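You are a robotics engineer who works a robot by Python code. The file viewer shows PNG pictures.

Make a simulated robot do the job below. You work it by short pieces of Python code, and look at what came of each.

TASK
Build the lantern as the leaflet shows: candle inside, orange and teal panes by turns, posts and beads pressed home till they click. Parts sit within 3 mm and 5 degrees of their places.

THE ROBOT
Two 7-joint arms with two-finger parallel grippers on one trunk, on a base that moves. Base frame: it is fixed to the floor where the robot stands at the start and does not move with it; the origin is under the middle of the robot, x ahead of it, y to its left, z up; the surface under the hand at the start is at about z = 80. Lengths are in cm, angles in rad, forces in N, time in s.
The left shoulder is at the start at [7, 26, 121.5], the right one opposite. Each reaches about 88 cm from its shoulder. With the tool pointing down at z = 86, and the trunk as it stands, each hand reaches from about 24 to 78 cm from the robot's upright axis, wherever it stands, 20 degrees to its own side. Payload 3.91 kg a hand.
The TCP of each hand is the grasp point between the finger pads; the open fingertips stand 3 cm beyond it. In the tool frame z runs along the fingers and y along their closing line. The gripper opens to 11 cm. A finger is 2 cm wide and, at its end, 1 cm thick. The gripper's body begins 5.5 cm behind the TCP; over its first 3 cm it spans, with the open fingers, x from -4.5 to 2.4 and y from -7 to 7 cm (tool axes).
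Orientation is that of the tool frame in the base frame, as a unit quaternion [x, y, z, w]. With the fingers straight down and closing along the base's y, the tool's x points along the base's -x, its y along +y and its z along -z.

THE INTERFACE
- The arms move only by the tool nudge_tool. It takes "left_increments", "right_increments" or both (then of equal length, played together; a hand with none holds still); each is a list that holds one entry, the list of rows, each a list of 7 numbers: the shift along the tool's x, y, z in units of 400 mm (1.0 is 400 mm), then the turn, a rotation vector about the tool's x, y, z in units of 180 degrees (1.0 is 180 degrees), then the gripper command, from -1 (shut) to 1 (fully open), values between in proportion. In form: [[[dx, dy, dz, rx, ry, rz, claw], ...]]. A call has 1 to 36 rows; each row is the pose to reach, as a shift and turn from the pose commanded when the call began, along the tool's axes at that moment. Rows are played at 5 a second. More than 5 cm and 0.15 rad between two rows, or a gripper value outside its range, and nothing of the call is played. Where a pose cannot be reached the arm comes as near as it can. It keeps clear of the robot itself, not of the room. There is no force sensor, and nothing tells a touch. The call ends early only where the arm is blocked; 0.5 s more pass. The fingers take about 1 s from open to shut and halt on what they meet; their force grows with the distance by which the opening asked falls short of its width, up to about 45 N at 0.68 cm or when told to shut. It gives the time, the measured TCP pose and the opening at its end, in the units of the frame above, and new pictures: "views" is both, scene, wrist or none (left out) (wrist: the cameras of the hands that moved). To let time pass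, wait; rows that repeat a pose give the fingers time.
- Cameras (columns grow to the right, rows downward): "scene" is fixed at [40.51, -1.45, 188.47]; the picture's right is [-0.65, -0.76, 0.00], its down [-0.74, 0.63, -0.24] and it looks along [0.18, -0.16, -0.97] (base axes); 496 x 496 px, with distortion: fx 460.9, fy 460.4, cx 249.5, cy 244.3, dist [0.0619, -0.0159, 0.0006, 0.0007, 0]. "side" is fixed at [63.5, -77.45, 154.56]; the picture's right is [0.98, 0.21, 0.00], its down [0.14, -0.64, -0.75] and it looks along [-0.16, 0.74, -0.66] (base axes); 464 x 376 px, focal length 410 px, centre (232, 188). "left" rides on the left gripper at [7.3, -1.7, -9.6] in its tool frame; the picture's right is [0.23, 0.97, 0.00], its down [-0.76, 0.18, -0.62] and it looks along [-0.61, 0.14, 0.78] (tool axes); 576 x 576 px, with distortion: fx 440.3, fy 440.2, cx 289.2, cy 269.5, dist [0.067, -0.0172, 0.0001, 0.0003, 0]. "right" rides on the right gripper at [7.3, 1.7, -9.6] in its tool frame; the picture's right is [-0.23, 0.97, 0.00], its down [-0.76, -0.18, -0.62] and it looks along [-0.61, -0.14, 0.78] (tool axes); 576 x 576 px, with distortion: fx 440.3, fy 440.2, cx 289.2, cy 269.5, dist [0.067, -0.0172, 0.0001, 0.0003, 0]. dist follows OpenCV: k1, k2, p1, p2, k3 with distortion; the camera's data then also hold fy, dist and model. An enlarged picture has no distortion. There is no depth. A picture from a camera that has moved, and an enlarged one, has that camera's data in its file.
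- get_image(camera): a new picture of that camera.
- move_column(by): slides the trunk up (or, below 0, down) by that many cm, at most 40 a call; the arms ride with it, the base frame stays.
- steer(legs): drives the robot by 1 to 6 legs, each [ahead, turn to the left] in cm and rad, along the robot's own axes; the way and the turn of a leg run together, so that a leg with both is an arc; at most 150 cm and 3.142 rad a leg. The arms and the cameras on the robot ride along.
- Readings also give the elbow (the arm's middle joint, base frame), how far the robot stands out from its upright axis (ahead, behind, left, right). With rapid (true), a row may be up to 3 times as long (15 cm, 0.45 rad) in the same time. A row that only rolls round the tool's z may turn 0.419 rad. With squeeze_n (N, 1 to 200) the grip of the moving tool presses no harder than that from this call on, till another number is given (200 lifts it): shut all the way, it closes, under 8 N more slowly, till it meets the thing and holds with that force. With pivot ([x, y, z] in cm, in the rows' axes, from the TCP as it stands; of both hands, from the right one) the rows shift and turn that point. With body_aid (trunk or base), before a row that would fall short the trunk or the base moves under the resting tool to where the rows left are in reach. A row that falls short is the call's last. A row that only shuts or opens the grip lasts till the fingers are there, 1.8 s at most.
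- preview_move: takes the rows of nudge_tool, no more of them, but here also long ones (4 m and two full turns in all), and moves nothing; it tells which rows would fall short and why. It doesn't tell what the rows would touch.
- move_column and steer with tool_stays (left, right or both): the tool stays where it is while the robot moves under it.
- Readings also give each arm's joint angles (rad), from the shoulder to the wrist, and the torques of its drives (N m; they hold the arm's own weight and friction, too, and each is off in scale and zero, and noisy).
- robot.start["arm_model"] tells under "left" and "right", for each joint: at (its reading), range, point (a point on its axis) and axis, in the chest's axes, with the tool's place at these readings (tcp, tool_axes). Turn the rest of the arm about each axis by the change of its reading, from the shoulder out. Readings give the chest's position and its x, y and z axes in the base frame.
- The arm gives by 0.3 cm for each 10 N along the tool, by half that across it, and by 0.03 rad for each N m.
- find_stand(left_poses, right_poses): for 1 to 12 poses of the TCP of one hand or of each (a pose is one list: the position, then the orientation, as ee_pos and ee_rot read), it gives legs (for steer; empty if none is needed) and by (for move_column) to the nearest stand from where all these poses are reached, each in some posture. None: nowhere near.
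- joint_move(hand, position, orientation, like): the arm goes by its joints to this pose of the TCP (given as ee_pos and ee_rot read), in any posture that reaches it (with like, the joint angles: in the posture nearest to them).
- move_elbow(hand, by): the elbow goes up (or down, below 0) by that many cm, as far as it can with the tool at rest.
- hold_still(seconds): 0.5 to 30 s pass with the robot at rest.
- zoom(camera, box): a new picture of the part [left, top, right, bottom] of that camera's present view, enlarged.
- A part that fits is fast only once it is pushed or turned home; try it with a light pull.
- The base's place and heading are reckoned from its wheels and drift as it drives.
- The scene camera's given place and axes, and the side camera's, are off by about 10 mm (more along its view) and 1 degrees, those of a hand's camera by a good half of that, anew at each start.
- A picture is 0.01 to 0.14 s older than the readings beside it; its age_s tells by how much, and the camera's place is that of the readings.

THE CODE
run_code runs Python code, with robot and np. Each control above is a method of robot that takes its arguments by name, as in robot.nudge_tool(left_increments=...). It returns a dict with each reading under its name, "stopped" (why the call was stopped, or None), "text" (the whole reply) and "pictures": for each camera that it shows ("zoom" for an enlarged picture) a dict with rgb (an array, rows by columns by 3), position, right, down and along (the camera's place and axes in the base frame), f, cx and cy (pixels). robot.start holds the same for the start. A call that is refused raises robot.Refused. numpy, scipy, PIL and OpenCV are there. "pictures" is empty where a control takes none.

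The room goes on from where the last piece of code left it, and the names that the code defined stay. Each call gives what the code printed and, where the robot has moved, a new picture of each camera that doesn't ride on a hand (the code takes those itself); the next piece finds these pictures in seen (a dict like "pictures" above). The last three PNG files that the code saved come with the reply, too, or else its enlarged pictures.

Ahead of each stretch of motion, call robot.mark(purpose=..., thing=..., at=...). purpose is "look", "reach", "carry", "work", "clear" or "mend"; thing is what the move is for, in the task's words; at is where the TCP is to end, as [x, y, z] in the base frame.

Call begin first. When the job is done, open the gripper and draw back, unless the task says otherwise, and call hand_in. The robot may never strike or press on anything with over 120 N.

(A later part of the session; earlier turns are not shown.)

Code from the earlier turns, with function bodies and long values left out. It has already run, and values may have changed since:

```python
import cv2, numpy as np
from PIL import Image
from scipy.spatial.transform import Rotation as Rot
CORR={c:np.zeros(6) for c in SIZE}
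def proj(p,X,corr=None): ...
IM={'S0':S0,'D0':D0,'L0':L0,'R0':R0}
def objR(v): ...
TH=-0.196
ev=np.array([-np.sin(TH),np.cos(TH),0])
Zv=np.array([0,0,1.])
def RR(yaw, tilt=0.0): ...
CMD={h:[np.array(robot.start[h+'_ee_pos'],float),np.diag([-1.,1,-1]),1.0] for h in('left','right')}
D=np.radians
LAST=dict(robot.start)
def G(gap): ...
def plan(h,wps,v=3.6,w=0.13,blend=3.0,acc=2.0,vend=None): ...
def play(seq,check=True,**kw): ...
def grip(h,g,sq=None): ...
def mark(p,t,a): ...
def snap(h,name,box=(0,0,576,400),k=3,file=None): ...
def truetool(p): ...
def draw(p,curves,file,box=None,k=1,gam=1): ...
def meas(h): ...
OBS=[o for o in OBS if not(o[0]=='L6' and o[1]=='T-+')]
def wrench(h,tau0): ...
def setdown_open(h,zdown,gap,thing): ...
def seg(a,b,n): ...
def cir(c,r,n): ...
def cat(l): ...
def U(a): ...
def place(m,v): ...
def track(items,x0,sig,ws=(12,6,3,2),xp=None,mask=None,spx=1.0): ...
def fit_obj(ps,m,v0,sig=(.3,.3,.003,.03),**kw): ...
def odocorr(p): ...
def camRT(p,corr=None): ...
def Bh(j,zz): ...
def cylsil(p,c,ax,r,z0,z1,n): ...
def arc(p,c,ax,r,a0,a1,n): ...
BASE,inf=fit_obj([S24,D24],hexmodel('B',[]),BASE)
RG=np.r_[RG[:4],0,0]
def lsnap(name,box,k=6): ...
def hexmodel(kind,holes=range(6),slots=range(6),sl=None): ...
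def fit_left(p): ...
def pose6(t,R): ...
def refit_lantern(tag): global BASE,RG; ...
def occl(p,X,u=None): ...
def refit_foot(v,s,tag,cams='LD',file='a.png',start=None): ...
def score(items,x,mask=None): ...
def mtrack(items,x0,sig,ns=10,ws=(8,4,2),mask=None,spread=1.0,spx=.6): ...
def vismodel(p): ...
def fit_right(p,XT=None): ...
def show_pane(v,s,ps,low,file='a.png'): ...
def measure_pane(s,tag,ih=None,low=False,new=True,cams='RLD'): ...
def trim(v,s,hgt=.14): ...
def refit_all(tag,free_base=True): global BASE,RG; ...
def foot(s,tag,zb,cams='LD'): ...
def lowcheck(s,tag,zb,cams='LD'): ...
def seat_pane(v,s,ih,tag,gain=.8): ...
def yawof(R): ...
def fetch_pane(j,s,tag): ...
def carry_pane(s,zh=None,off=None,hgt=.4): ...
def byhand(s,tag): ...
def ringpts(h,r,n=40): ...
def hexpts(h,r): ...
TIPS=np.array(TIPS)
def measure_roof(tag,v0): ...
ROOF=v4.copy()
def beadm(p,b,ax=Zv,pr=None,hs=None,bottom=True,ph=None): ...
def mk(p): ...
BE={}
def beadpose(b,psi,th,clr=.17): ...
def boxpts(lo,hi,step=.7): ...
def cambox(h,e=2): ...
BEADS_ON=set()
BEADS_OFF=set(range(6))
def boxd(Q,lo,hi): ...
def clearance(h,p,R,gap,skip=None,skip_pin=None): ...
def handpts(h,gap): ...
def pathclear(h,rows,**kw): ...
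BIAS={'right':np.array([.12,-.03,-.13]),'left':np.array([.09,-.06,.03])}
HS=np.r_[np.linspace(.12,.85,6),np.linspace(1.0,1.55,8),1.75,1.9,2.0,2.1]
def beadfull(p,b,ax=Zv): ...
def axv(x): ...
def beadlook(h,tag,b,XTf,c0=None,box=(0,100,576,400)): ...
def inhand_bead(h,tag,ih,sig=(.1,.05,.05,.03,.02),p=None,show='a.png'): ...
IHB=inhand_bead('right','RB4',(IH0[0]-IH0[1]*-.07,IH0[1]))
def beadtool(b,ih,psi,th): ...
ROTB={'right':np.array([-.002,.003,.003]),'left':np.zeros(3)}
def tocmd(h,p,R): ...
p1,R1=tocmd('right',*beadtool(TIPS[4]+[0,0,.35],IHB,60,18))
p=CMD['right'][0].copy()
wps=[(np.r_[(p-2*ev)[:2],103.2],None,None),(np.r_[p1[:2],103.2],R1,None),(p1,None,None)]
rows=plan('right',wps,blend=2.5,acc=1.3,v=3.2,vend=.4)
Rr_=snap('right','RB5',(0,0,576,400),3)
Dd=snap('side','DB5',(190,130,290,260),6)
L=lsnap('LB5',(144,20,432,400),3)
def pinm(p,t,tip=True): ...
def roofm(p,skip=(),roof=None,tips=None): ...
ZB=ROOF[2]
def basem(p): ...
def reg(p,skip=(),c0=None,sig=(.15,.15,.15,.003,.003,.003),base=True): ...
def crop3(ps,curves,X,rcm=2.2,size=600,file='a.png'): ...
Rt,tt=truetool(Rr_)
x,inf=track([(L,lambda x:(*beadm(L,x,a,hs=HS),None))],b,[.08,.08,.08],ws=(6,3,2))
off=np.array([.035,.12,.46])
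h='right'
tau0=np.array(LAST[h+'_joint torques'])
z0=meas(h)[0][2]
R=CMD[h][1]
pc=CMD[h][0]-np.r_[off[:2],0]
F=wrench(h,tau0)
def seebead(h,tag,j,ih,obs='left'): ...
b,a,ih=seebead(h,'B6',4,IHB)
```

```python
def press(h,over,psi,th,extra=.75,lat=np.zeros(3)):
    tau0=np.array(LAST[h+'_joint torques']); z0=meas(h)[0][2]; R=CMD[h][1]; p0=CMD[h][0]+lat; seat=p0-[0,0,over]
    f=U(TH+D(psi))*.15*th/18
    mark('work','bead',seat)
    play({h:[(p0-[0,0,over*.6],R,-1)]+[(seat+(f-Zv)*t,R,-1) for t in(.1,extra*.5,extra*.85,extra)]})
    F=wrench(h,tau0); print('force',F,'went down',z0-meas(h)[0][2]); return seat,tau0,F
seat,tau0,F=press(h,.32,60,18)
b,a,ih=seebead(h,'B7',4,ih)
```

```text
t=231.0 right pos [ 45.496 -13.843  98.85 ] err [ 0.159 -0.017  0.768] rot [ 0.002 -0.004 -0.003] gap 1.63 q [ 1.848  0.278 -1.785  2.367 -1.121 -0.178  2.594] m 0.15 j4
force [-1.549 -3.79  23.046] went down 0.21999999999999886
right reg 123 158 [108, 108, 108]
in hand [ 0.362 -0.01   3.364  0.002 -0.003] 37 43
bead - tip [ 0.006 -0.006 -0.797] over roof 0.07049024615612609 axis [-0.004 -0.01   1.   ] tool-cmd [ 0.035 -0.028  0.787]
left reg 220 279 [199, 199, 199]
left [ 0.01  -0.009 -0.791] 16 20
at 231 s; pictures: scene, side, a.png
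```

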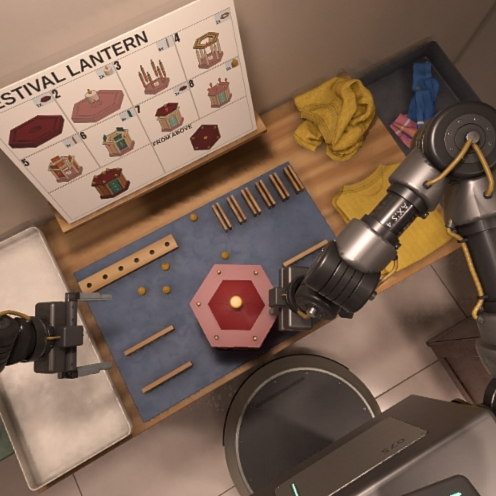

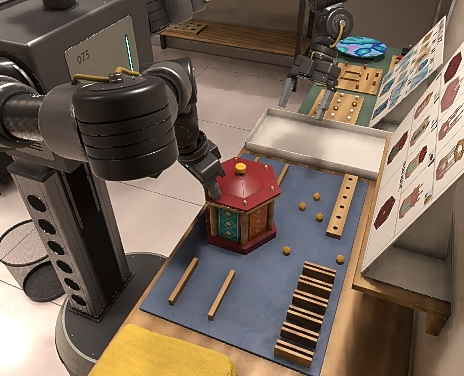

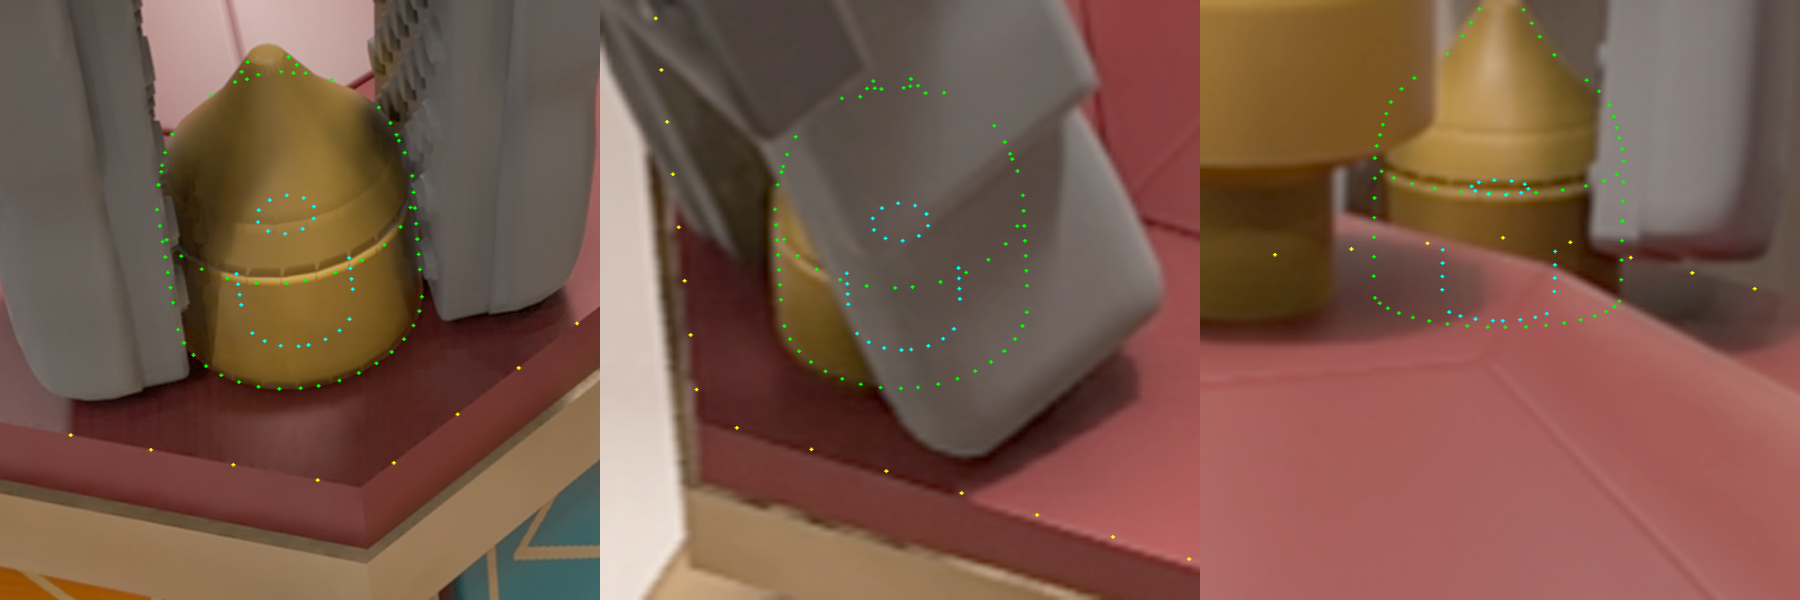

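```python
def pull(h,seat,tau0,up=.36):
    R=CMD[h][1]; mark('work','bead',seat+[0,0,up])
    play({h:[((CMD[h][0]+seat)/2,R,-1),(seat,R,-1),(seat+[0,0,up*.7],R,-1),(seat+[0,0,up],R,-1)]})
    F=wrench(h,tau0); print('force',F); return F
def roofnow(tag):
    L=IM.get('L'+tag); Dd=IM['D'+tag]; S=snap('scene','S'+tag,(180,256,290,368),6)
    v,inf=fit_obj([Dd,S],hexmodel('F',[]),ROOF,sig=(.15,.15,.15,.01,.015,.015),ws=(10,5,3,2)); print('roof',v-ROOF,inf['inl'],inf['n']); return v
seat=seat+[0,0,.07]
F=pull(h,seat,tau0)
b,a,ih=seebead(h,'B8',4,ih); vr=roofnow('B8')
```

```text
t=232.3 right pos [ 45.536 -13.922  98.98 ] err [ 0.273 -0.012 -0.282] rot [-0.002  0.005  0.001] gap 1.62 q [ 1.868  0.274 -1.796  2.367 -1.107 -0.162  2.597] m 0.15 j4
force [ 1.265 -0.208 -7.445]
right reg 74 156 [63, 63, 63]
in hand [ 0.305  0.007  3.356 -0.007  0.   ] 35 46
bead - tip [ 0.044  0.001 -0.764] over roof 0.10335669994782393 axis [ 0.009 -0.005  1.   ] tool-cmd [ 0.152  0.015 -0.381]
left reg 119 226 [98, 98, 98]
left [ 0.041  0.003 -0.766] 9 17
roof [ 0.039 -0.001  0.054  0.009 -0.007 -0.   ] 167 175
at 232 s; pictures: scene, side, a.png
```

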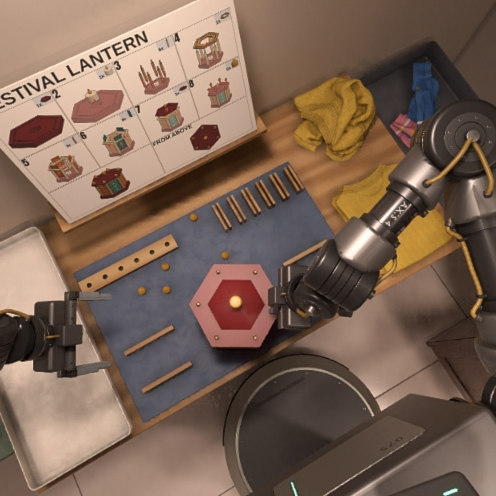

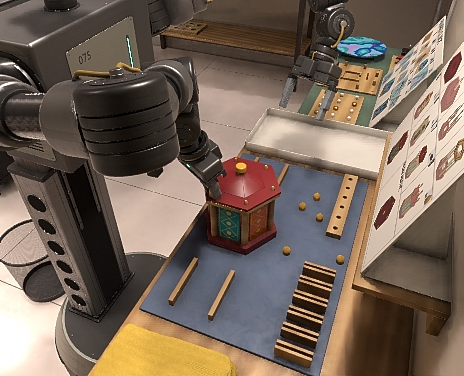

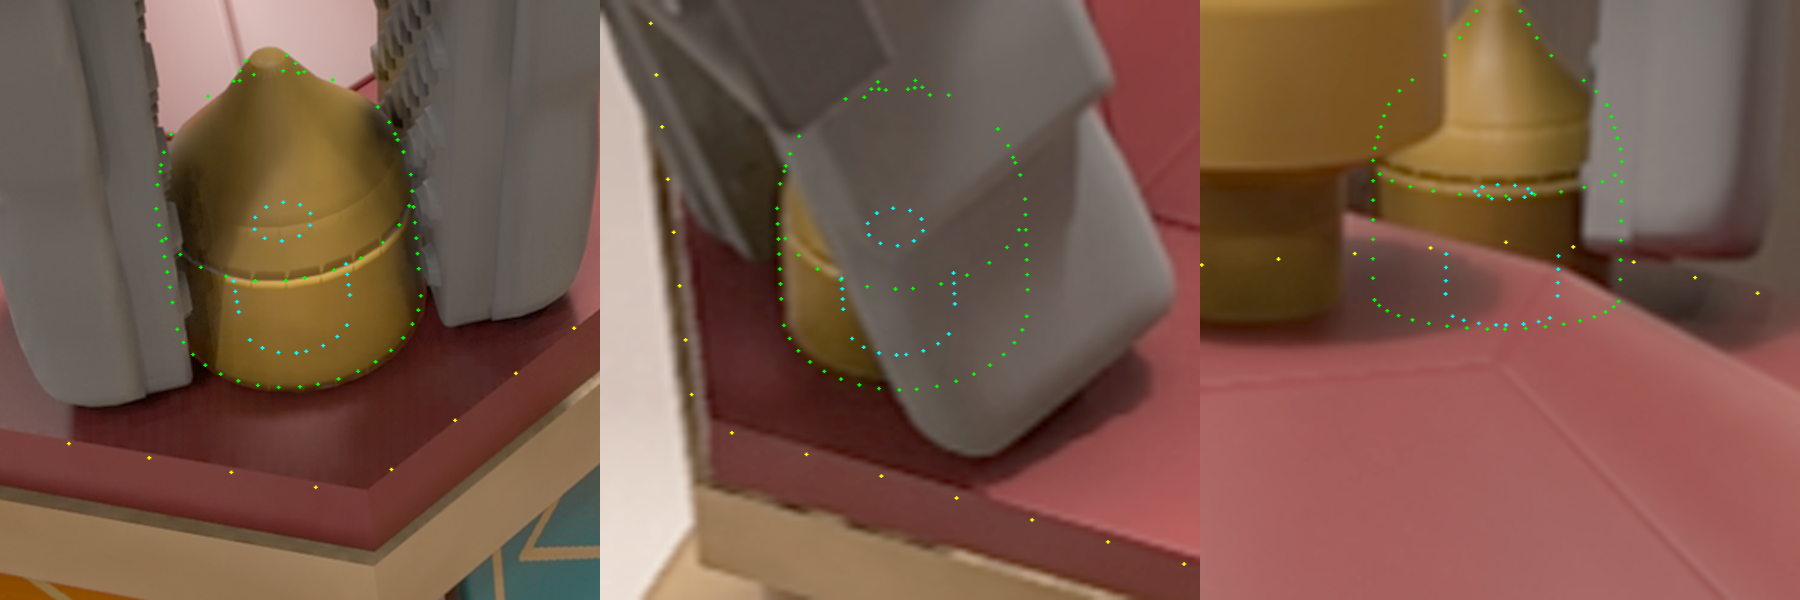

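```python
setdown_open(h,seat[2]-.02,3.2,'bead'); BEADS_ON.add(4); ZB=ROOF[2]+.07
def slow_tail(h,wps,p_end,n_slow=(3.2,2.2,1.35,.7,.25,0.),dirn=None,**kw):
    """path over wps that runs on into a slow straight last stretch"""
    d=dirn/np.linalg.norm(dirn); rows=plan(h,wps+[(p_end-d*4.6,None,None)],vend=3.0,**kw); R,g=rows[-1][1],rows[-1][2]
    return rows+[(p_end-d*t,R,g) for t in n_slow]
pg,Rg=tocmd(h,*beadpose(BE[1],145,10,clr=.15)); p=CMD[h][0].copy(); dn=Rg[:,2]
top=pg-dn*20
rows=slow_tail(h,[(p+[0,0,3.6],None,None),(np.r_[Bh(5,0)[:2]-4*ev[:2],104.5],RR(TH+D(105),D(14)),G(4.4)),(top,Rg,None)],pg,dirn=dn,blend=3,acc=1.5,v=3.4,w=.14)
print(len(rows),pathclear(h,rows[2:],skip=1))
mark('reach','bead',pg)
play({h:rows})
def relant(tag,show=True):
    global ROOF,BASE,TIPS,RG
    S=snap('scene','S'+tag,(180,256,290,368),6); Dd=snap('side','D'+tag,(190,130,290,260),6); L=lsnap('L'+tag,(144,20,432,400),3) if OBS else None
    ps=[S,Dd]+([L] if OBS else []); R0=ROOF.copy(); T0=TIPS.copy(); B0=BASE.copy()
    def mv(x):
        Rz=Rot.from_rotvec([0,0,x[2]]).as_matrix(); c=np.r_[B0[:2],0]; f=lambda P:(P-c)@Rz.T+c+np.r_[x[:2],0]
        return f,Rz
    def mk(p):
        Xr,Tr=place(hexmodel('F',[]),R0)
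        l=[pinm(p,T0[j]) if j not in BEADS_ON else beadm(p,np.r_[T0[j][:2],ZB],hs=HS[:14]) for j in range(6)]
        if p['cam']!='scene': l.append(basem(p))
        X,Tn=cat(l)
        def g(x):
            f,Rz=mv(x); f2,Rz2=mv(x[:3]+x[3:6])
            return np.vstack([f(X),f2(Xr)]),np.vstack([Tn@Rz.T,Tr@Rz2.T]),(CORR['left']+x[6:] if p is L else None)
        return g
    lc=LC0 if OBS else np.zeros(6)
    x,inf=mtrack([(p,mk(p)) for p in ps],np.r_[np.zeros(6),lc],[.15,.15,.015,.04,.04,.004,.04,.04,.04,.001,.001,.001],ws=(10,5,3,2),ns=5)
    print('lantern moved',x[:3],'roof on pins',x[3:6],inf['inl'],inf['n'])
    f,_=mv(x); f2,_=mv(x[:3]+x[3:6]); TIPS=f(T0); BASE=np.r_[f(B0[:3]),B0[3]+x[2]]; ROOF=np.r_[f2(R0[:3]),R0[3]+x[2]+x[5],0,0]; RG=np.r_[f(RG[:3]),RG[3]+x[2],0,0]
    if OBS: L['corr']=x[6:]
    return ps
OBS=True; LC0=IM['LB6']['corr'].copy()
ps=relant('C1')
crop3(ps,lambda p:[beadfull(p,np.r_[TIPS[4][:2],ZB])[0]],np.r_[TIPS[4][:2],ZB+.8],file='b.png')
p,x,Rt,tt=beadlook(h,'RC1',BE[1],lambda p:cat([basem(p),beadfull(p,BE[3]),beadfull(p,BE[4]),beadfull(p,BE[1])]),box=(0,0,576,400))
```

```text
t=233.1 right pos [ 45.296 -14.013  98.8  ] err [ 0.033 -0.103 -0.082] rot [-0.     0.006 -0.001] gap 3.23 q [ 1.864  0.274 -1.799  2.37  -1.107 -0.169  2.601] m 0.14 j4
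24 {'roof': (2.2, 19), 'body': (2.39, 21), 'pyr': (4.48, 0), 'knob': (5.42, 0), 'pins': (1.87, 0), 'beads': (7.9, 21), 'shelf': (3.7, 14), 'leaflet': (3.19, 11), 'racks': (5.06, 21)}
t=238.1 right pos [ 63.359 -14.445  83.91 ] err [ 0.12  -0.21  -0.418] rot [0.001 0.008 0.001] gap 4.46 q [ 1.62  -0.061 -2.196  1.152 -0.942  0.457  0.344] m 0.34 j2
lantern moved [-0.006 -0.127  0.01 ] roof on pins [-0.009  0.    -0.   ] 643 795
cam 114 141 [95, 91, 91, 91, 90] [ 0.236 -0.044  0.035 -0.    -0.001  0.001]
tool [ 63.274 -14.284  84.157] -cmd [ 0.035 -0.048 -0.171]
bead [ 63.133 -14.071  80.905  -0.009   0.012] 55 62 moved [ 0.012 -0.013  0.005] in tool [ 0.336 -0.05   3.244]
at 238 s; pictures: scene, side, b.png, a.png
```

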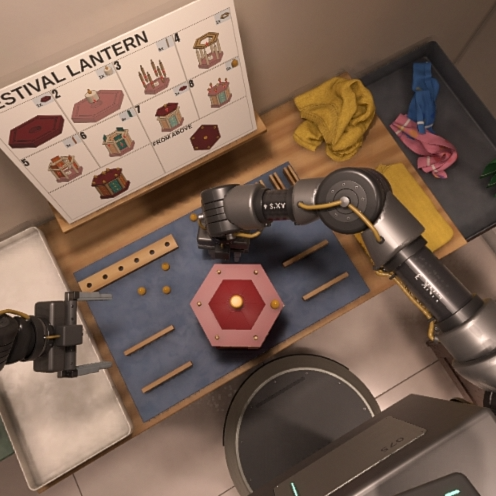

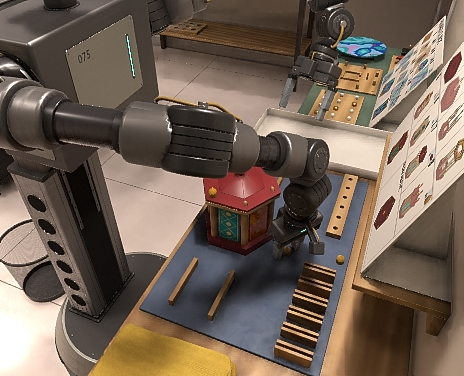

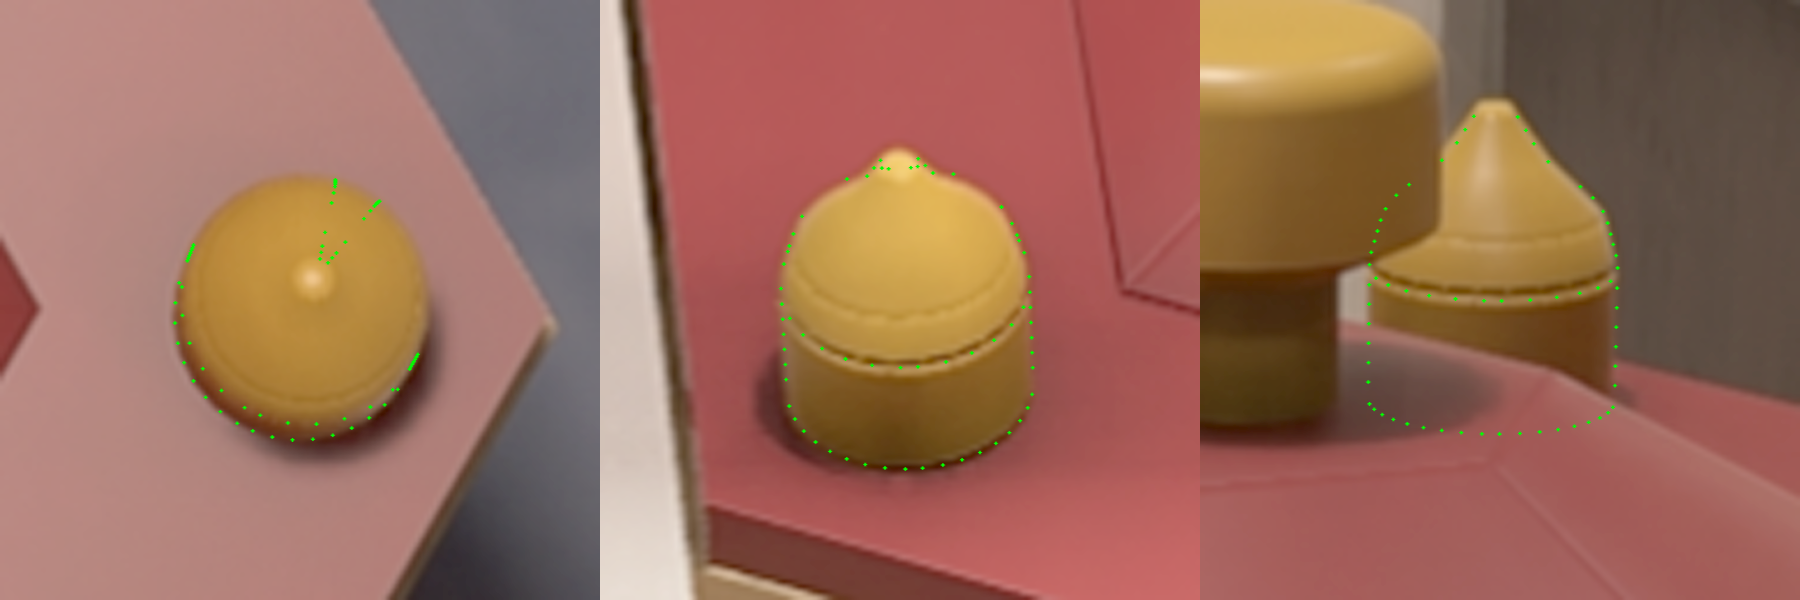

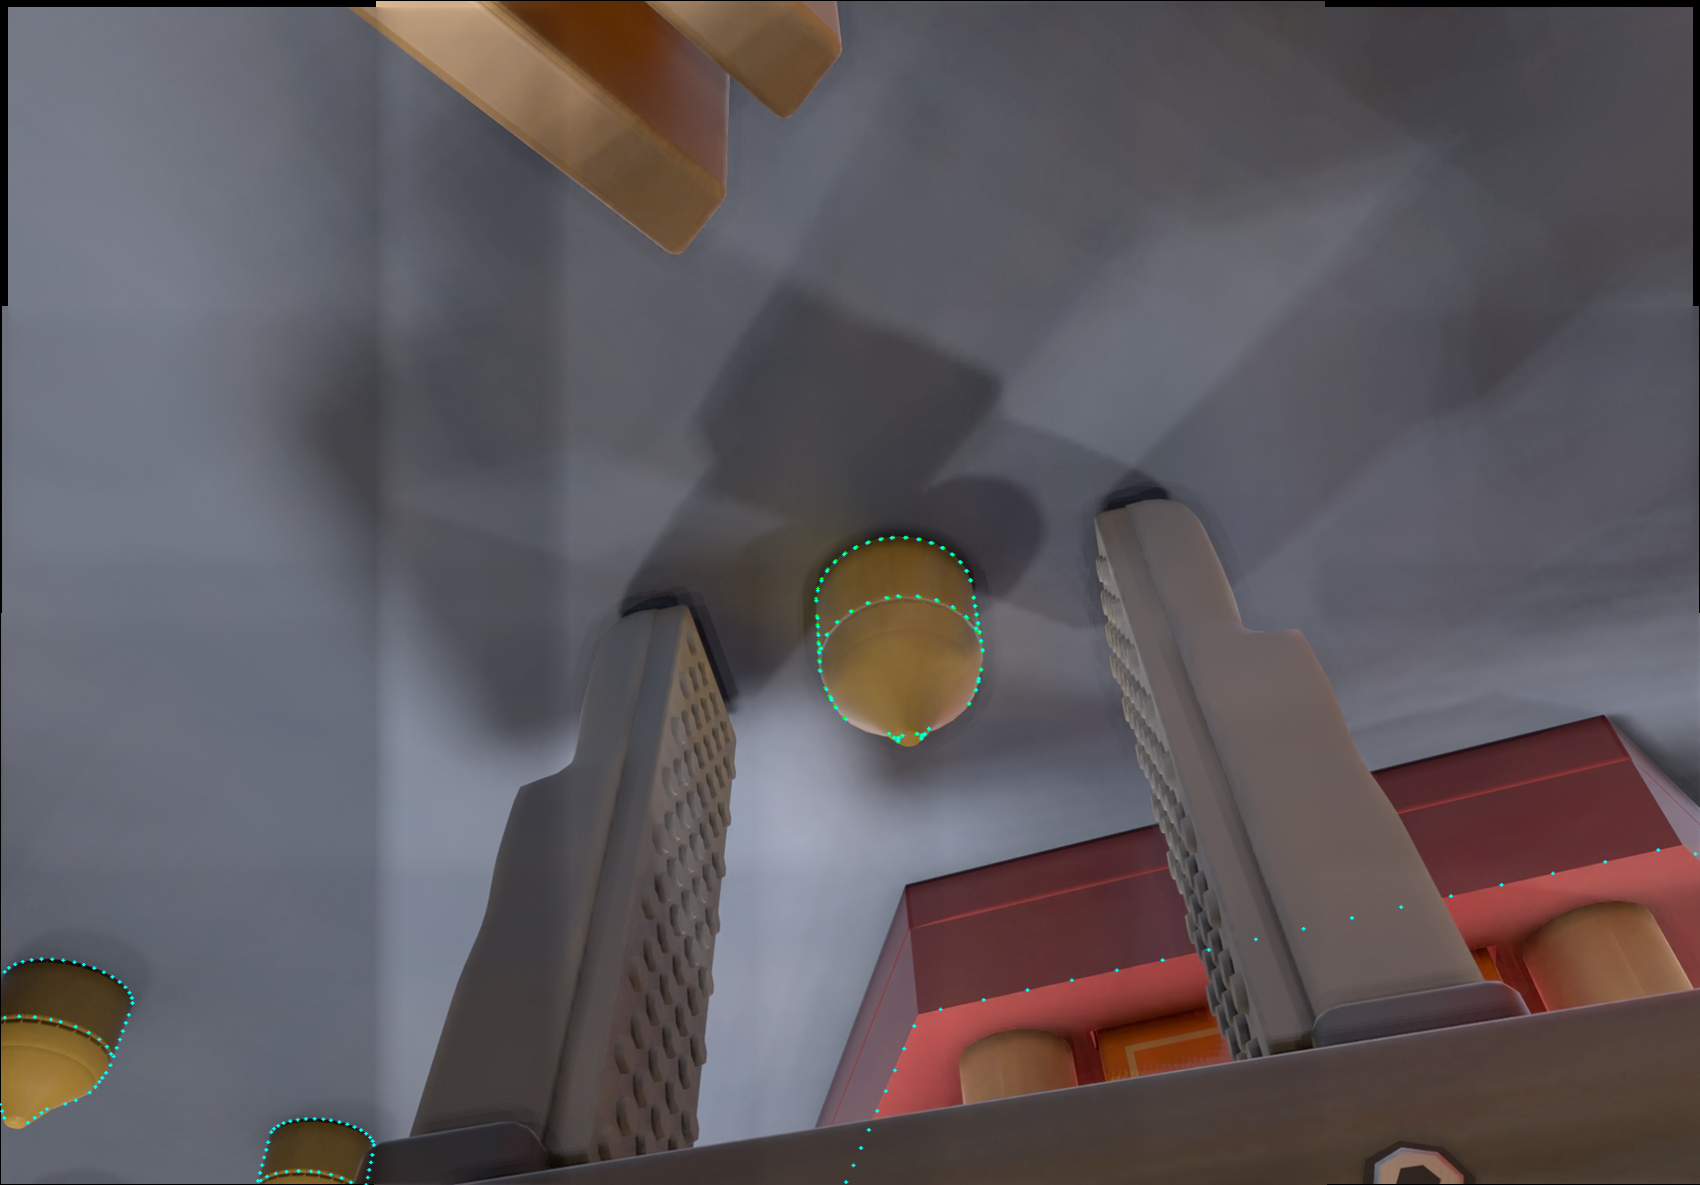

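```python
def take_and_hover(h,e,j,psi,th,x,Rt,tt,tag,out,hov=.33,obs='left',mid=None):
    ih0=(Rt.T@(x[:3]-tt),Rt.T@Zv); assert abs(ih0[0][1])<.25 and abs(ih0[0][0])<.75 and 3.05<ih0[0][2]<3.5
    grip(h,-1); assert 1.5<LAST[h+'_finger_gap']<1.8
    ih=inhand_bead(h,'I'+tag,ih0,show='b.png'); assert abs(ih[0][0]-ih0[0][0])<.2
    p1,R1=tocmd(h,*beadtool(TIPS[j]+[0,0,hov],ih,psi,th)); p=CMD[h][0].copy()
    wps=[(np.r_[(p+out)[:2],103.8],None,None)] if mid is None else mid
    rows=plan(h,wps+[(np.r_[p1[:2],103.8],R1,None),(p1,None,None)],blend=2.5,acc=1.3,v=3.2,vend=.4)
    c=pathclear(h,rows,skip=e,skip_pin=j); print(len(rows),c); assert min(v[0] for v in c.values())>1.0
    mark('carry','bead',p1-[0,0,hov+.8]); play({h:rows}); BEADS_OFF.discard(e)
    return seebead(h,tag,j,ih,obs)
BIAS['right']=np.array([.11,0,-.09])
b,a,ih=take_and_hover(h,1,5,120,10,x,Rt,tt,'C2',-U(TH+D(145))*1.5)
```

```text
t=238.9 right pos [ 63.398 -14.425  83.88 ] err [ 0.16  -0.19  -0.448] rot [0.001 0.008 0.001] gap 1.63 q [ 1.62  -0.063 -2.196  1.148 -0.942  0.459  0.342] m 0.34 j2
in hand [ 0.228 -0.02   3.228 -0.008 -0.002] 25 39
16 {'roof': (1.35, 15), 'body': (2.38, 0), 'pyr': (1.75, 15), 'knob': (5.17, 12), 'pins': (3.4, 2), 'beads': (8.43, 0), 'shelf': (4.2, 2), 'leaflet': (4.49, 6), 'racks': (4.76, 0)}
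t=242.4 right pos [ 53.492 -15.378  99.8  ] err [ 0.171 -0.044 -0.188] rot [0.003 0.004 0.004] gap 1.63 q [ 1.869  0.255 -1.848  1.868 -1.115  0.305  1.122] m 0.35 j5
right reg 121 167 [108, 108, 108]
in hand [ 0.228 -0.002  3.227 -0.005  0.001] 28 42
bead - tip [-0.049 -0.032  0.317] over roof 1.1851024487569362 axis [-0.    -0.003  1.   ] tool-cmd [ 0.087 -0.051 -0.107]
left reg 237 289 [214, 214, 214]
left [-0.042 -0.037  0.341] 8 37
at 242 s; pictures: scene, side, b.png, a.png
```

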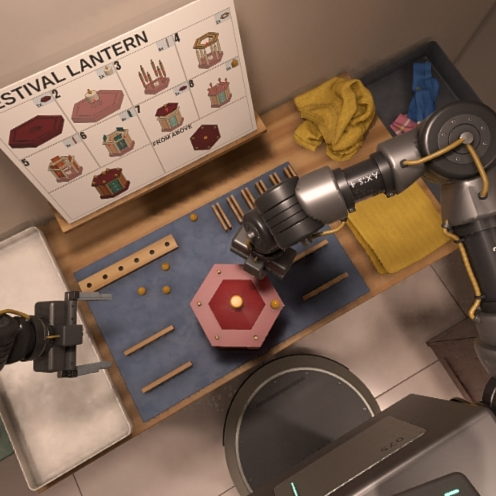

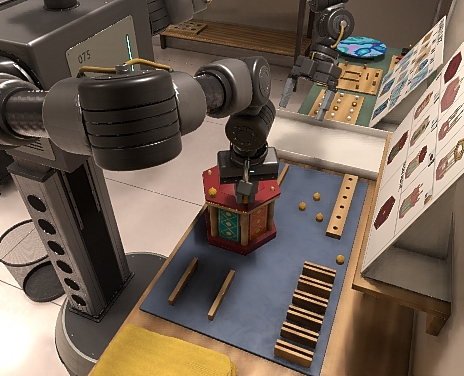

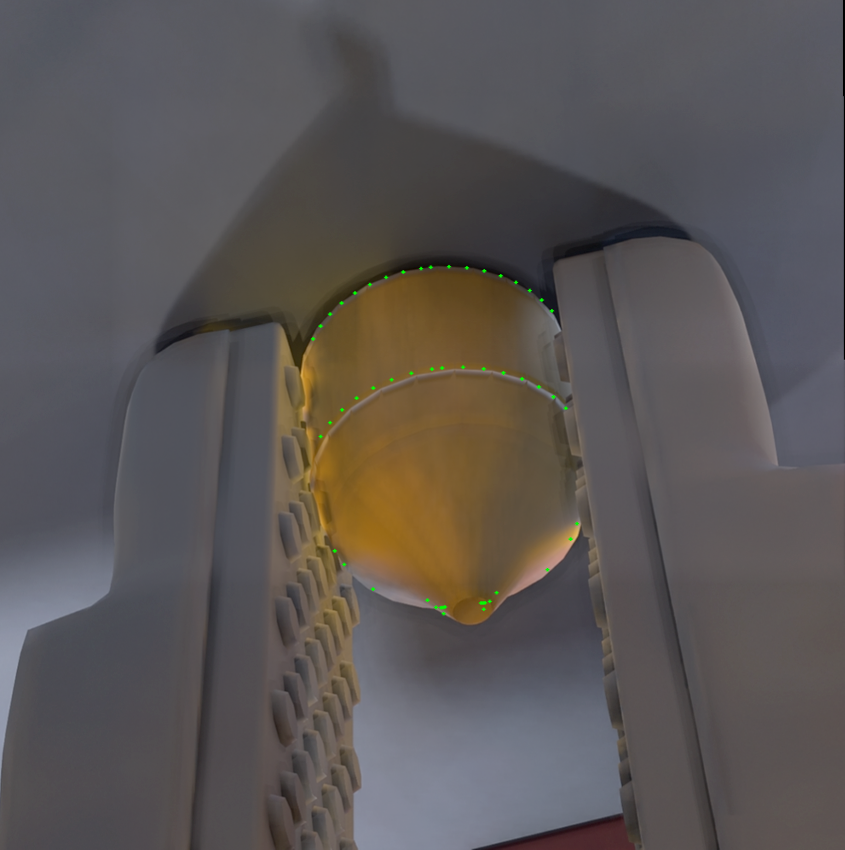

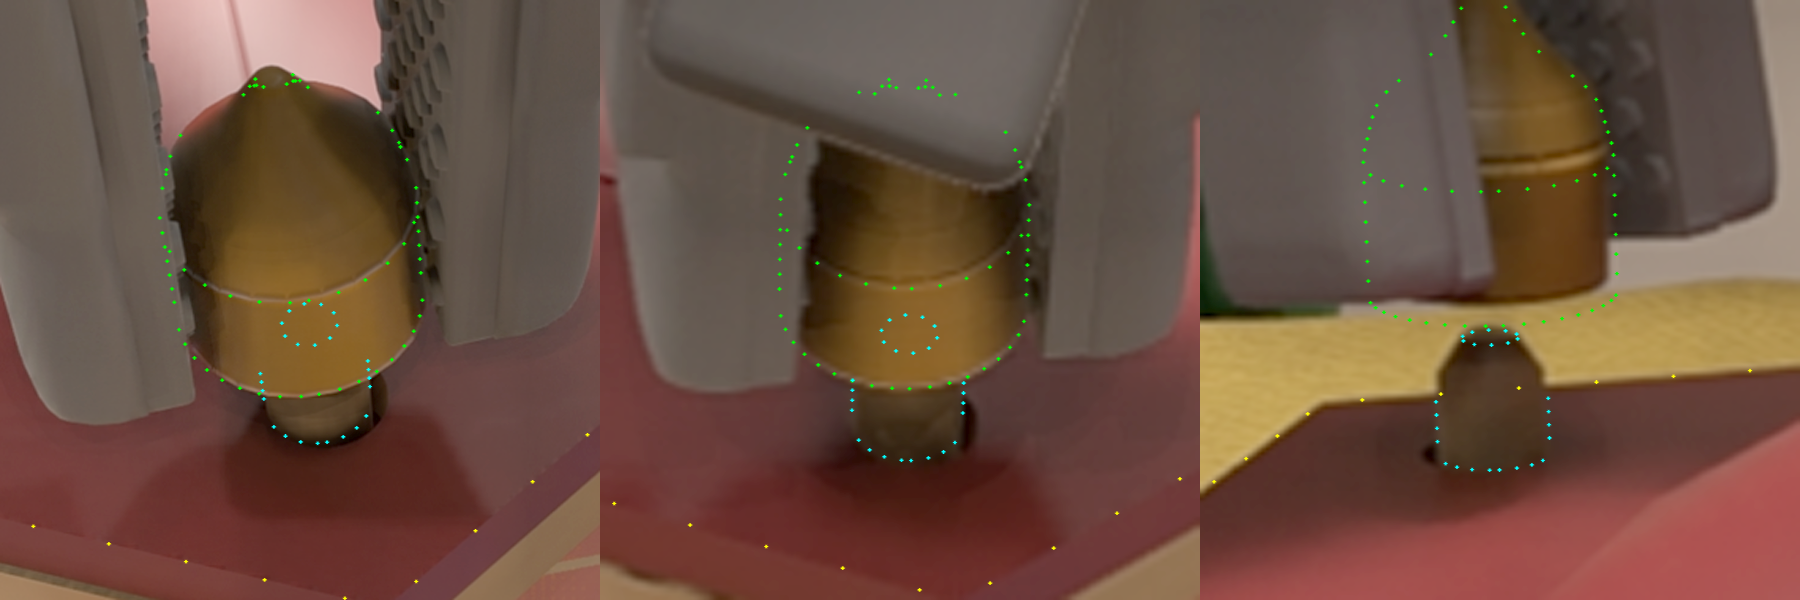

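```python
def joint_bead(h,tag,j,b,a,cams='HDL',sig=(.15,.15,.15,.02,.02)):
    ps=[IM[c+tag] for c in cams if c+tag in IM]; Rt,tt=truetool(IM['H'+tag]); gap=1.62
    def vis(p,X):
        c=Rt.T@(camRT(p)[1]-tt); Q=(X-tt)@Rt; ok=np.ones(len(X),bool)
        for sg in(-1,1):
            lo=np.array([-1.08,min(sg*gap/2,sg*(gap/2+1.3)),-6]); hi=np.array([1.08,max(sg*gap/2,sg*(gap/2+1.3)),3.05]); d=c-Q
            t1=(lo-Q)/d; t2=(hi-Q)/d; tn=np.minimum(t1,t2).max(1); tf=np.maximum(t1,t2).min(1); ok&=~((tf>np.maximum(tn,0))&(tn<1))
        return ok
    K={id(p):vis(p,beadfull(p,b,a)[0]) for p in ps}
    def ax(x): v=a+np.array([x[3],x[4],0]); return v/np.linalg.norm(v)
    def mk(p):
        def f(x): X,Tn=beadfull(p,x[:3],ax(x)); return X[K[id(p)]],Tn[K[id(p)]],None
        return f
    x,inf=mtrack([(p,mk(p)) for p in ps],np.r_[b,0,0],sig,ws=(12,6,3,2),ns=16)
    b2,a2=x[:3],ax(x); ih=(Rt.T@(b2-tt),Rt.T@a2)
    low=min((tt+Rt@np.array([sx,sy,3.01]))[2] for sx in(-1,1) for sy in(-1.3,1.3))
    print('joint: bead - tip',b2-TIPS[j],'axis',a2,inf['inl'],inf['n'],inf['scores'],'in hand',ih[0],'finger corner over bead bottom',round(low-b2[2],3))
    fp=np.vstack([seg(np.array([1,s*y,3.01]),np.array([-1,s*y,3.01]),8)[0] for s in(-1,1) for y in(.85,)])@Rt.T+tt
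    crop3(ps,lambda p:[mk(p)(x)[0],pinm(p,TIPS[j])[0],fp],b2)
    return b2,a2,ih
b,a,ih=joint_bead(h,'C2',5,b+[0,0,.12],a)
```

```text
joint: bead - tip [-0.005 -0.125  0.43 ] axis [-0.01  -0.005  1.   ] 68 92 [57, 56, 56, 56, 56] in hand [ 0.307 -0.013  3.096] finger corner over bead bottom -0.052
at 242 s; pictures: a.png
```

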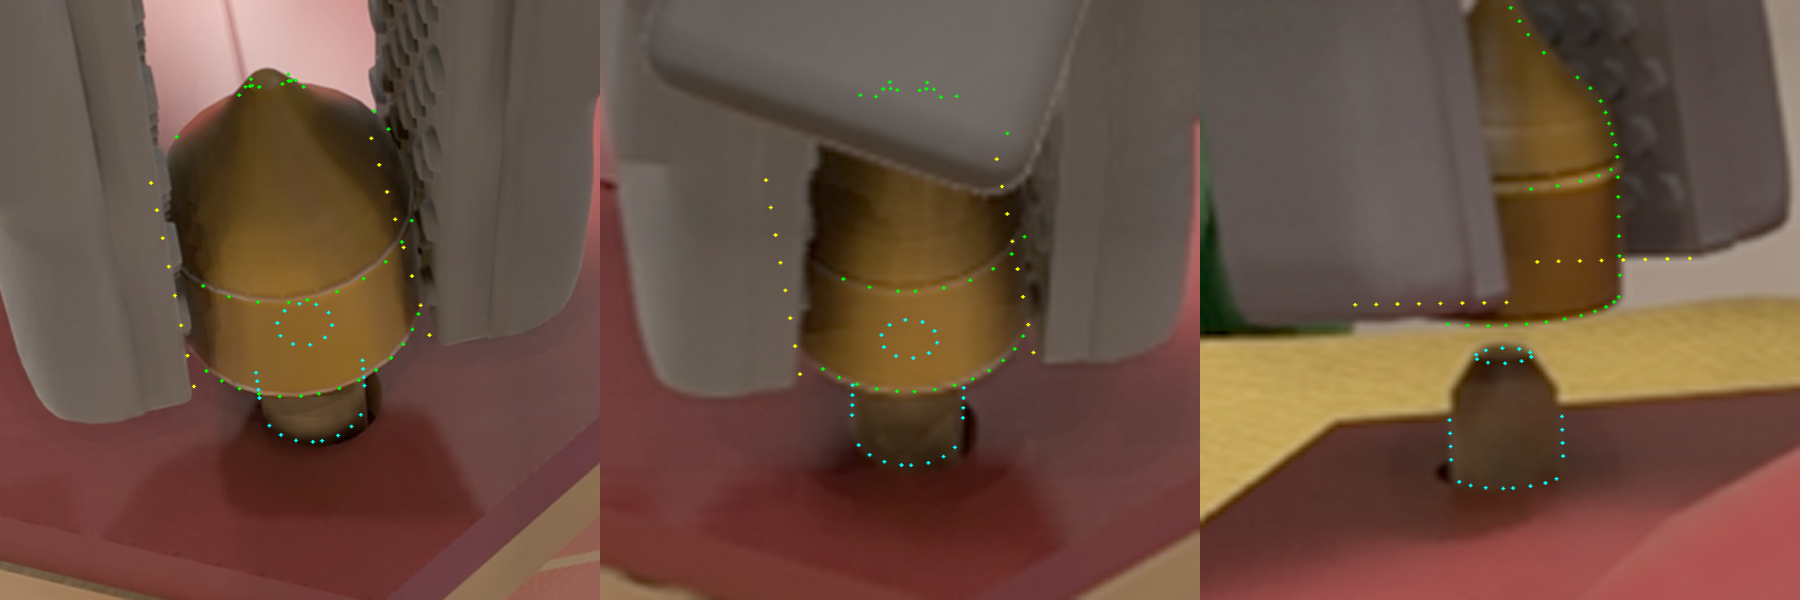

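```python
def enter_bead(h,off,depth=.55):
    tau0=np.array(LAST[h+'_joint torques']); z0=meas(h)[0][2]; R=CMD[h][1]; pc=CMD[h][0]-np.r_[off[:2],0]
    play({h:[(pc-[0,0,t],R,-1) for t in(.12,off[2],off[2]+.28,off[2]+depth)]}); F=wrench(h,tau0); print('enter',F,z0-meas(h)[0][2],'of',off[2]+depth); return F
F=enter_bead(h,np.array([-.005,-.1,.43])); assert F[2]<6
seat,tau0,F=press(h,.25,120,10,extra=.78)
_,_,_=seebead(h,'C3',5,ih)
Rt,tt=truetool(IM['HC3']); b,a,ih3=joint_bead(h,'C3',5,tt+Rt@ih[0],Rt@ih[1],sig=(.06,.06,.06,.02,.02))
```

```text
t=243.6 right pos [ 53.572 -15.288  98.82 ] err [ 0.246 -0.053 -0.188] rot [0.002 0.005 0.004] gap 1.63 q [ 1.862  0.246 -1.876  1.862 -1.089  0.291  1.124] m 0.38 j5
enter [ 0.255  0.721 -1.145] 0.980000000000004 of 0.98
t=244.8 right pos [ 53.391 -15.158  98.62 ] err [0.086 0.014 0.642] rot [0.001 0.    0.003] gap 1.63 q [ 1.854  0.243 -1.878  1.861 -1.091  0.281  1.122] m 0.38 j5
force [ 0.31  -4.459 19.312] went down 0.19999999999998863
right reg 100 141 [87, 87, 86]
in hand [ 0.305 -0.009  3.095 -0.003  0.001] 37 45
bead - tip [ 0.008 -0.042 -0.784] over roof 0.0835312079079813 axis [-0.016  0.003  1.   ] tool-cmd [ 0.106 -0.113  0.689]
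left reg 198 273 [176, 176, 176]
left [ 0.022 -0.043 -0.825] 28 36
joint: bead - tip [ 0.014 -0.019 -0.813] axis [-0.026  0.005  1.   ] 71 88 [58, 58, 58, 58, 58] in hand [ 0.291 -0.022  3.127] finger corner over bead bottom -0.022
at 245 s; pictures: scene, side, a.png
```

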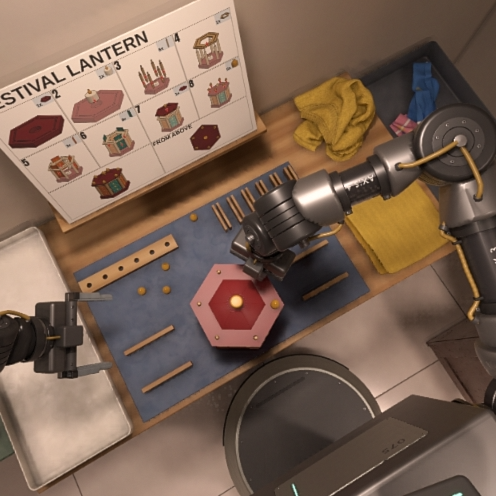

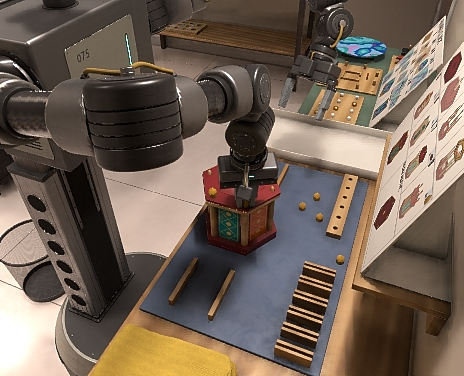

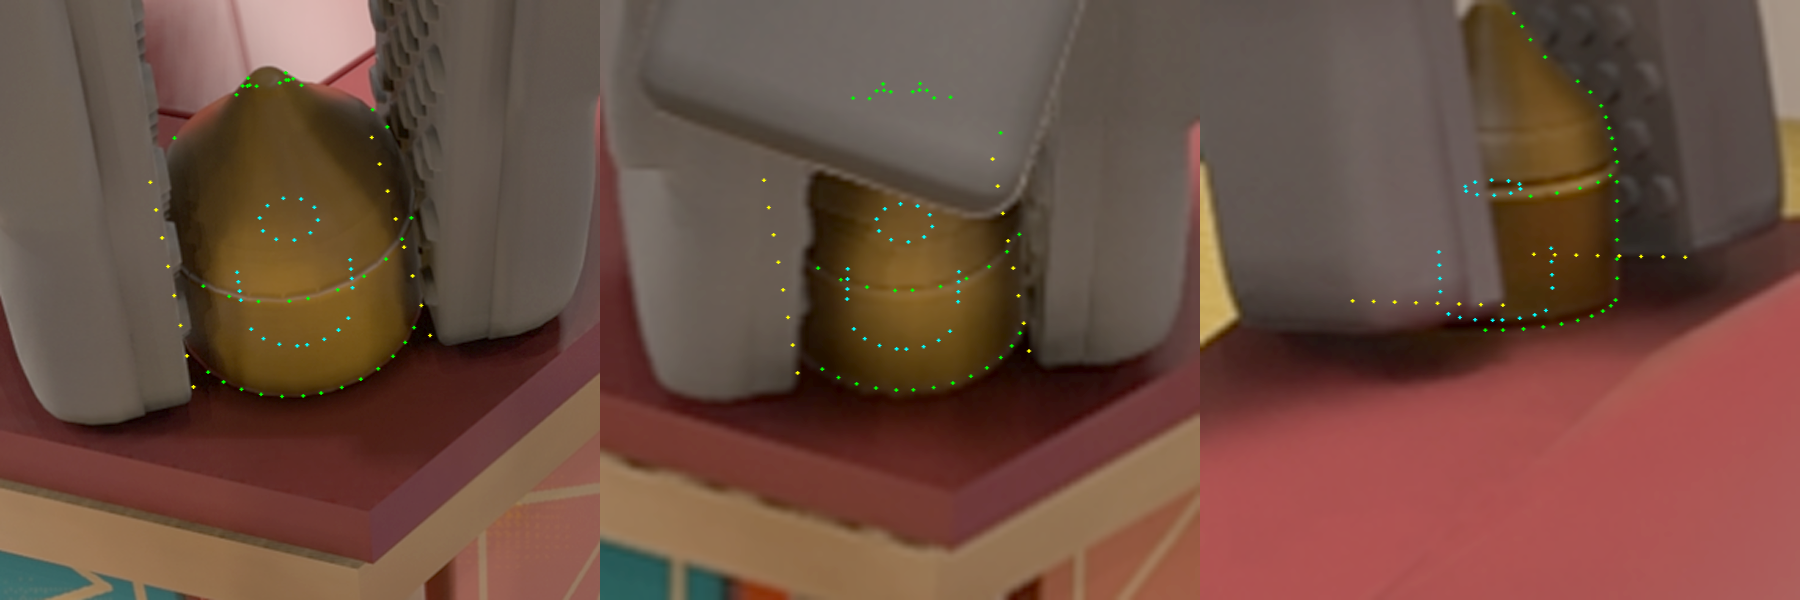

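```python
seat=seat+[0,0,.02]
F=pull(h,seat,tau0,up=.38)
def pullcheck(h,tag,j,ih):
    P=snap(h,'H'+tag,(0,0,576,400),3); Dd=snap('side','D'+tag,(190,130,290,260),6)
    reg(P,skip=(j,),base=False,sig=(.25,.25,.25,.015,.015,.015)); Rt,tt=truetool(P)
    ih=inhand_bead(h,None,ih,p=P,show=None); b=tt+Rt@ih[0]; a=Rt@ih[1]; print('bead - tip (lantern frame)',b-TIPS[j])
    vr=roofnow(tag); print('roof at this pin rose',(objR(vr)@objR(ROOF).T@(Bh(j,ROOF[2])-ROOF[:3])+vr[:3]-Bh(j,ROOF[2]))[2])
    crop3([P,Dd],lambda p:[beadfull(p,b,a)[0],place(hexmodel('F',[]),ROOF)[0]],b); return b
b=pullcheck(h,'C4',5,ih3)
```

```text
t=245.9 right pos [ 53.482 -15.378  99.   ] err [ 0.156 -0.144 -0.158] rot [0.002 0.002 0.003] gap 1.63 q [ 1.862  0.248 -1.869  1.866 -1.096  0.29   1.126] m 0.37 j5
force [-0.62  -0.101  0.816]
right reg 119 147 [103, 103, 103]
in hand [ 0.295 -0.021  3.126 -0.001 -0.001] 41 45
bead - tip (lantern frame) [ 0.024 -0.006 -0.492]
roof [ 0.002  0.013 -0.015 -0.001  0.001 -0.002] 149 163
roof at this pin rose -0.01948320667985115
at 246 s; pictures: scene, side, a.png
```

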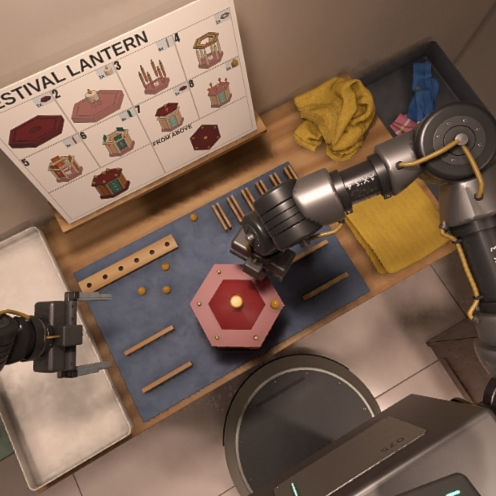

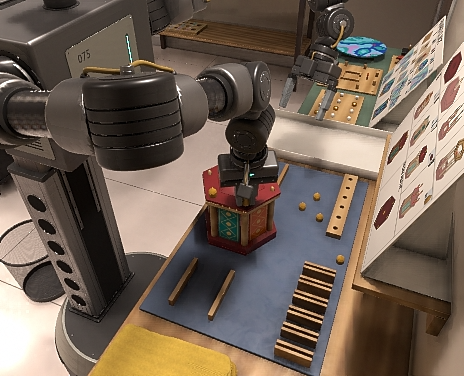

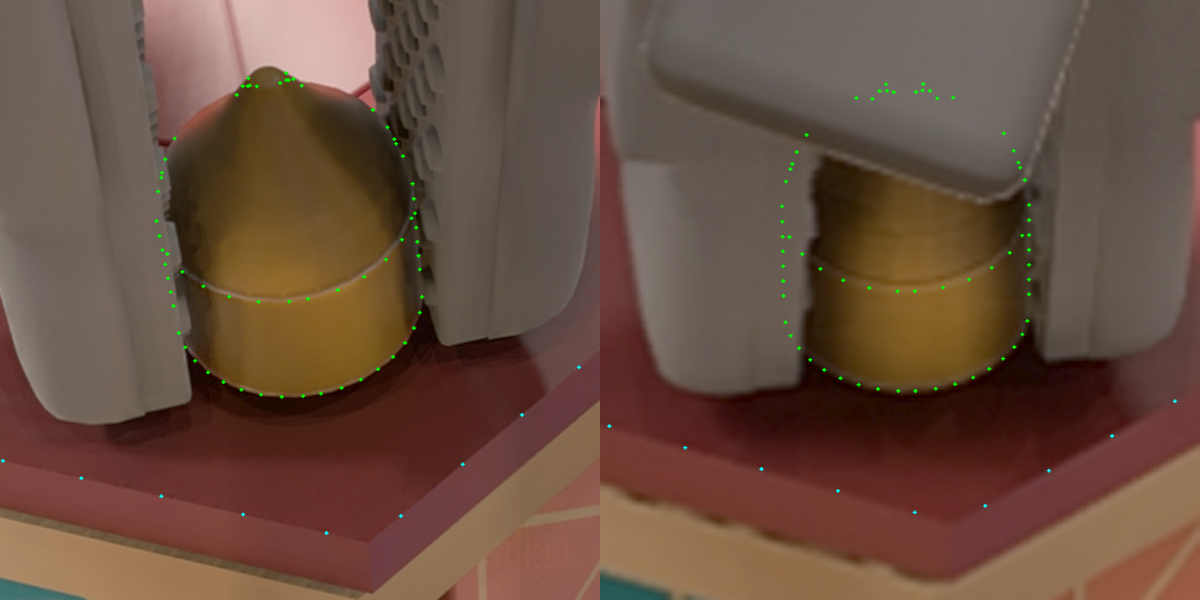

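```python
p=CMD[h][0].copy(); R=CMD[h][1]; mark('mend','bead',p)
play({h:[(p-[0,0,.05],R,-1),(p-[0,0,.05],R,G(2.5))]})
_=seebead(h,'C5',5,(ih3[0]-ih3[1]*.27,ih3[1]))
Rt,tt=truetool(IM['HC5']); b,a,ih5=joint_bead(h,'C5',5,TIPS[5]-[0,0,.78],Zv,sig=(.06,.06,.12,.02,.02))
```

```text
t=246.8 right pos [ 53.522 -15.298  98.83 ] err [ 0.196 -0.063 -0.278] rot [0.002 0.002 0.003] gap 2.52 q [ 1.861  0.246 -1.871  1.864 -1.094  0.288  1.124] m 0.37 j5
right reg 115 152 [103, 103, 103]
in hand [ 0.266  0.001  3.382 -0.013 -0.001] 29 44
bead - tip [ 0.042  0.05  -0.778] over roof 0.08955256017507907 axis [-0.027  0.014  1.   ] tool-cmd [ 0.166 -0.055 -0.161]
left reg 226 279 [202, 202, 202]
left [ 0.056  0.038 -0.719] 32 45
joint: bead - tip [ 0.023 -0.058 -0.648] axis [-0.003  0.011  1.   ] 90 102 [75, 75, 75, 75, 75] in hand [0.336 0.054 3.236] finger corner over bead bottom 0.091
at 247 s; pictures: scene, side, a.png
```

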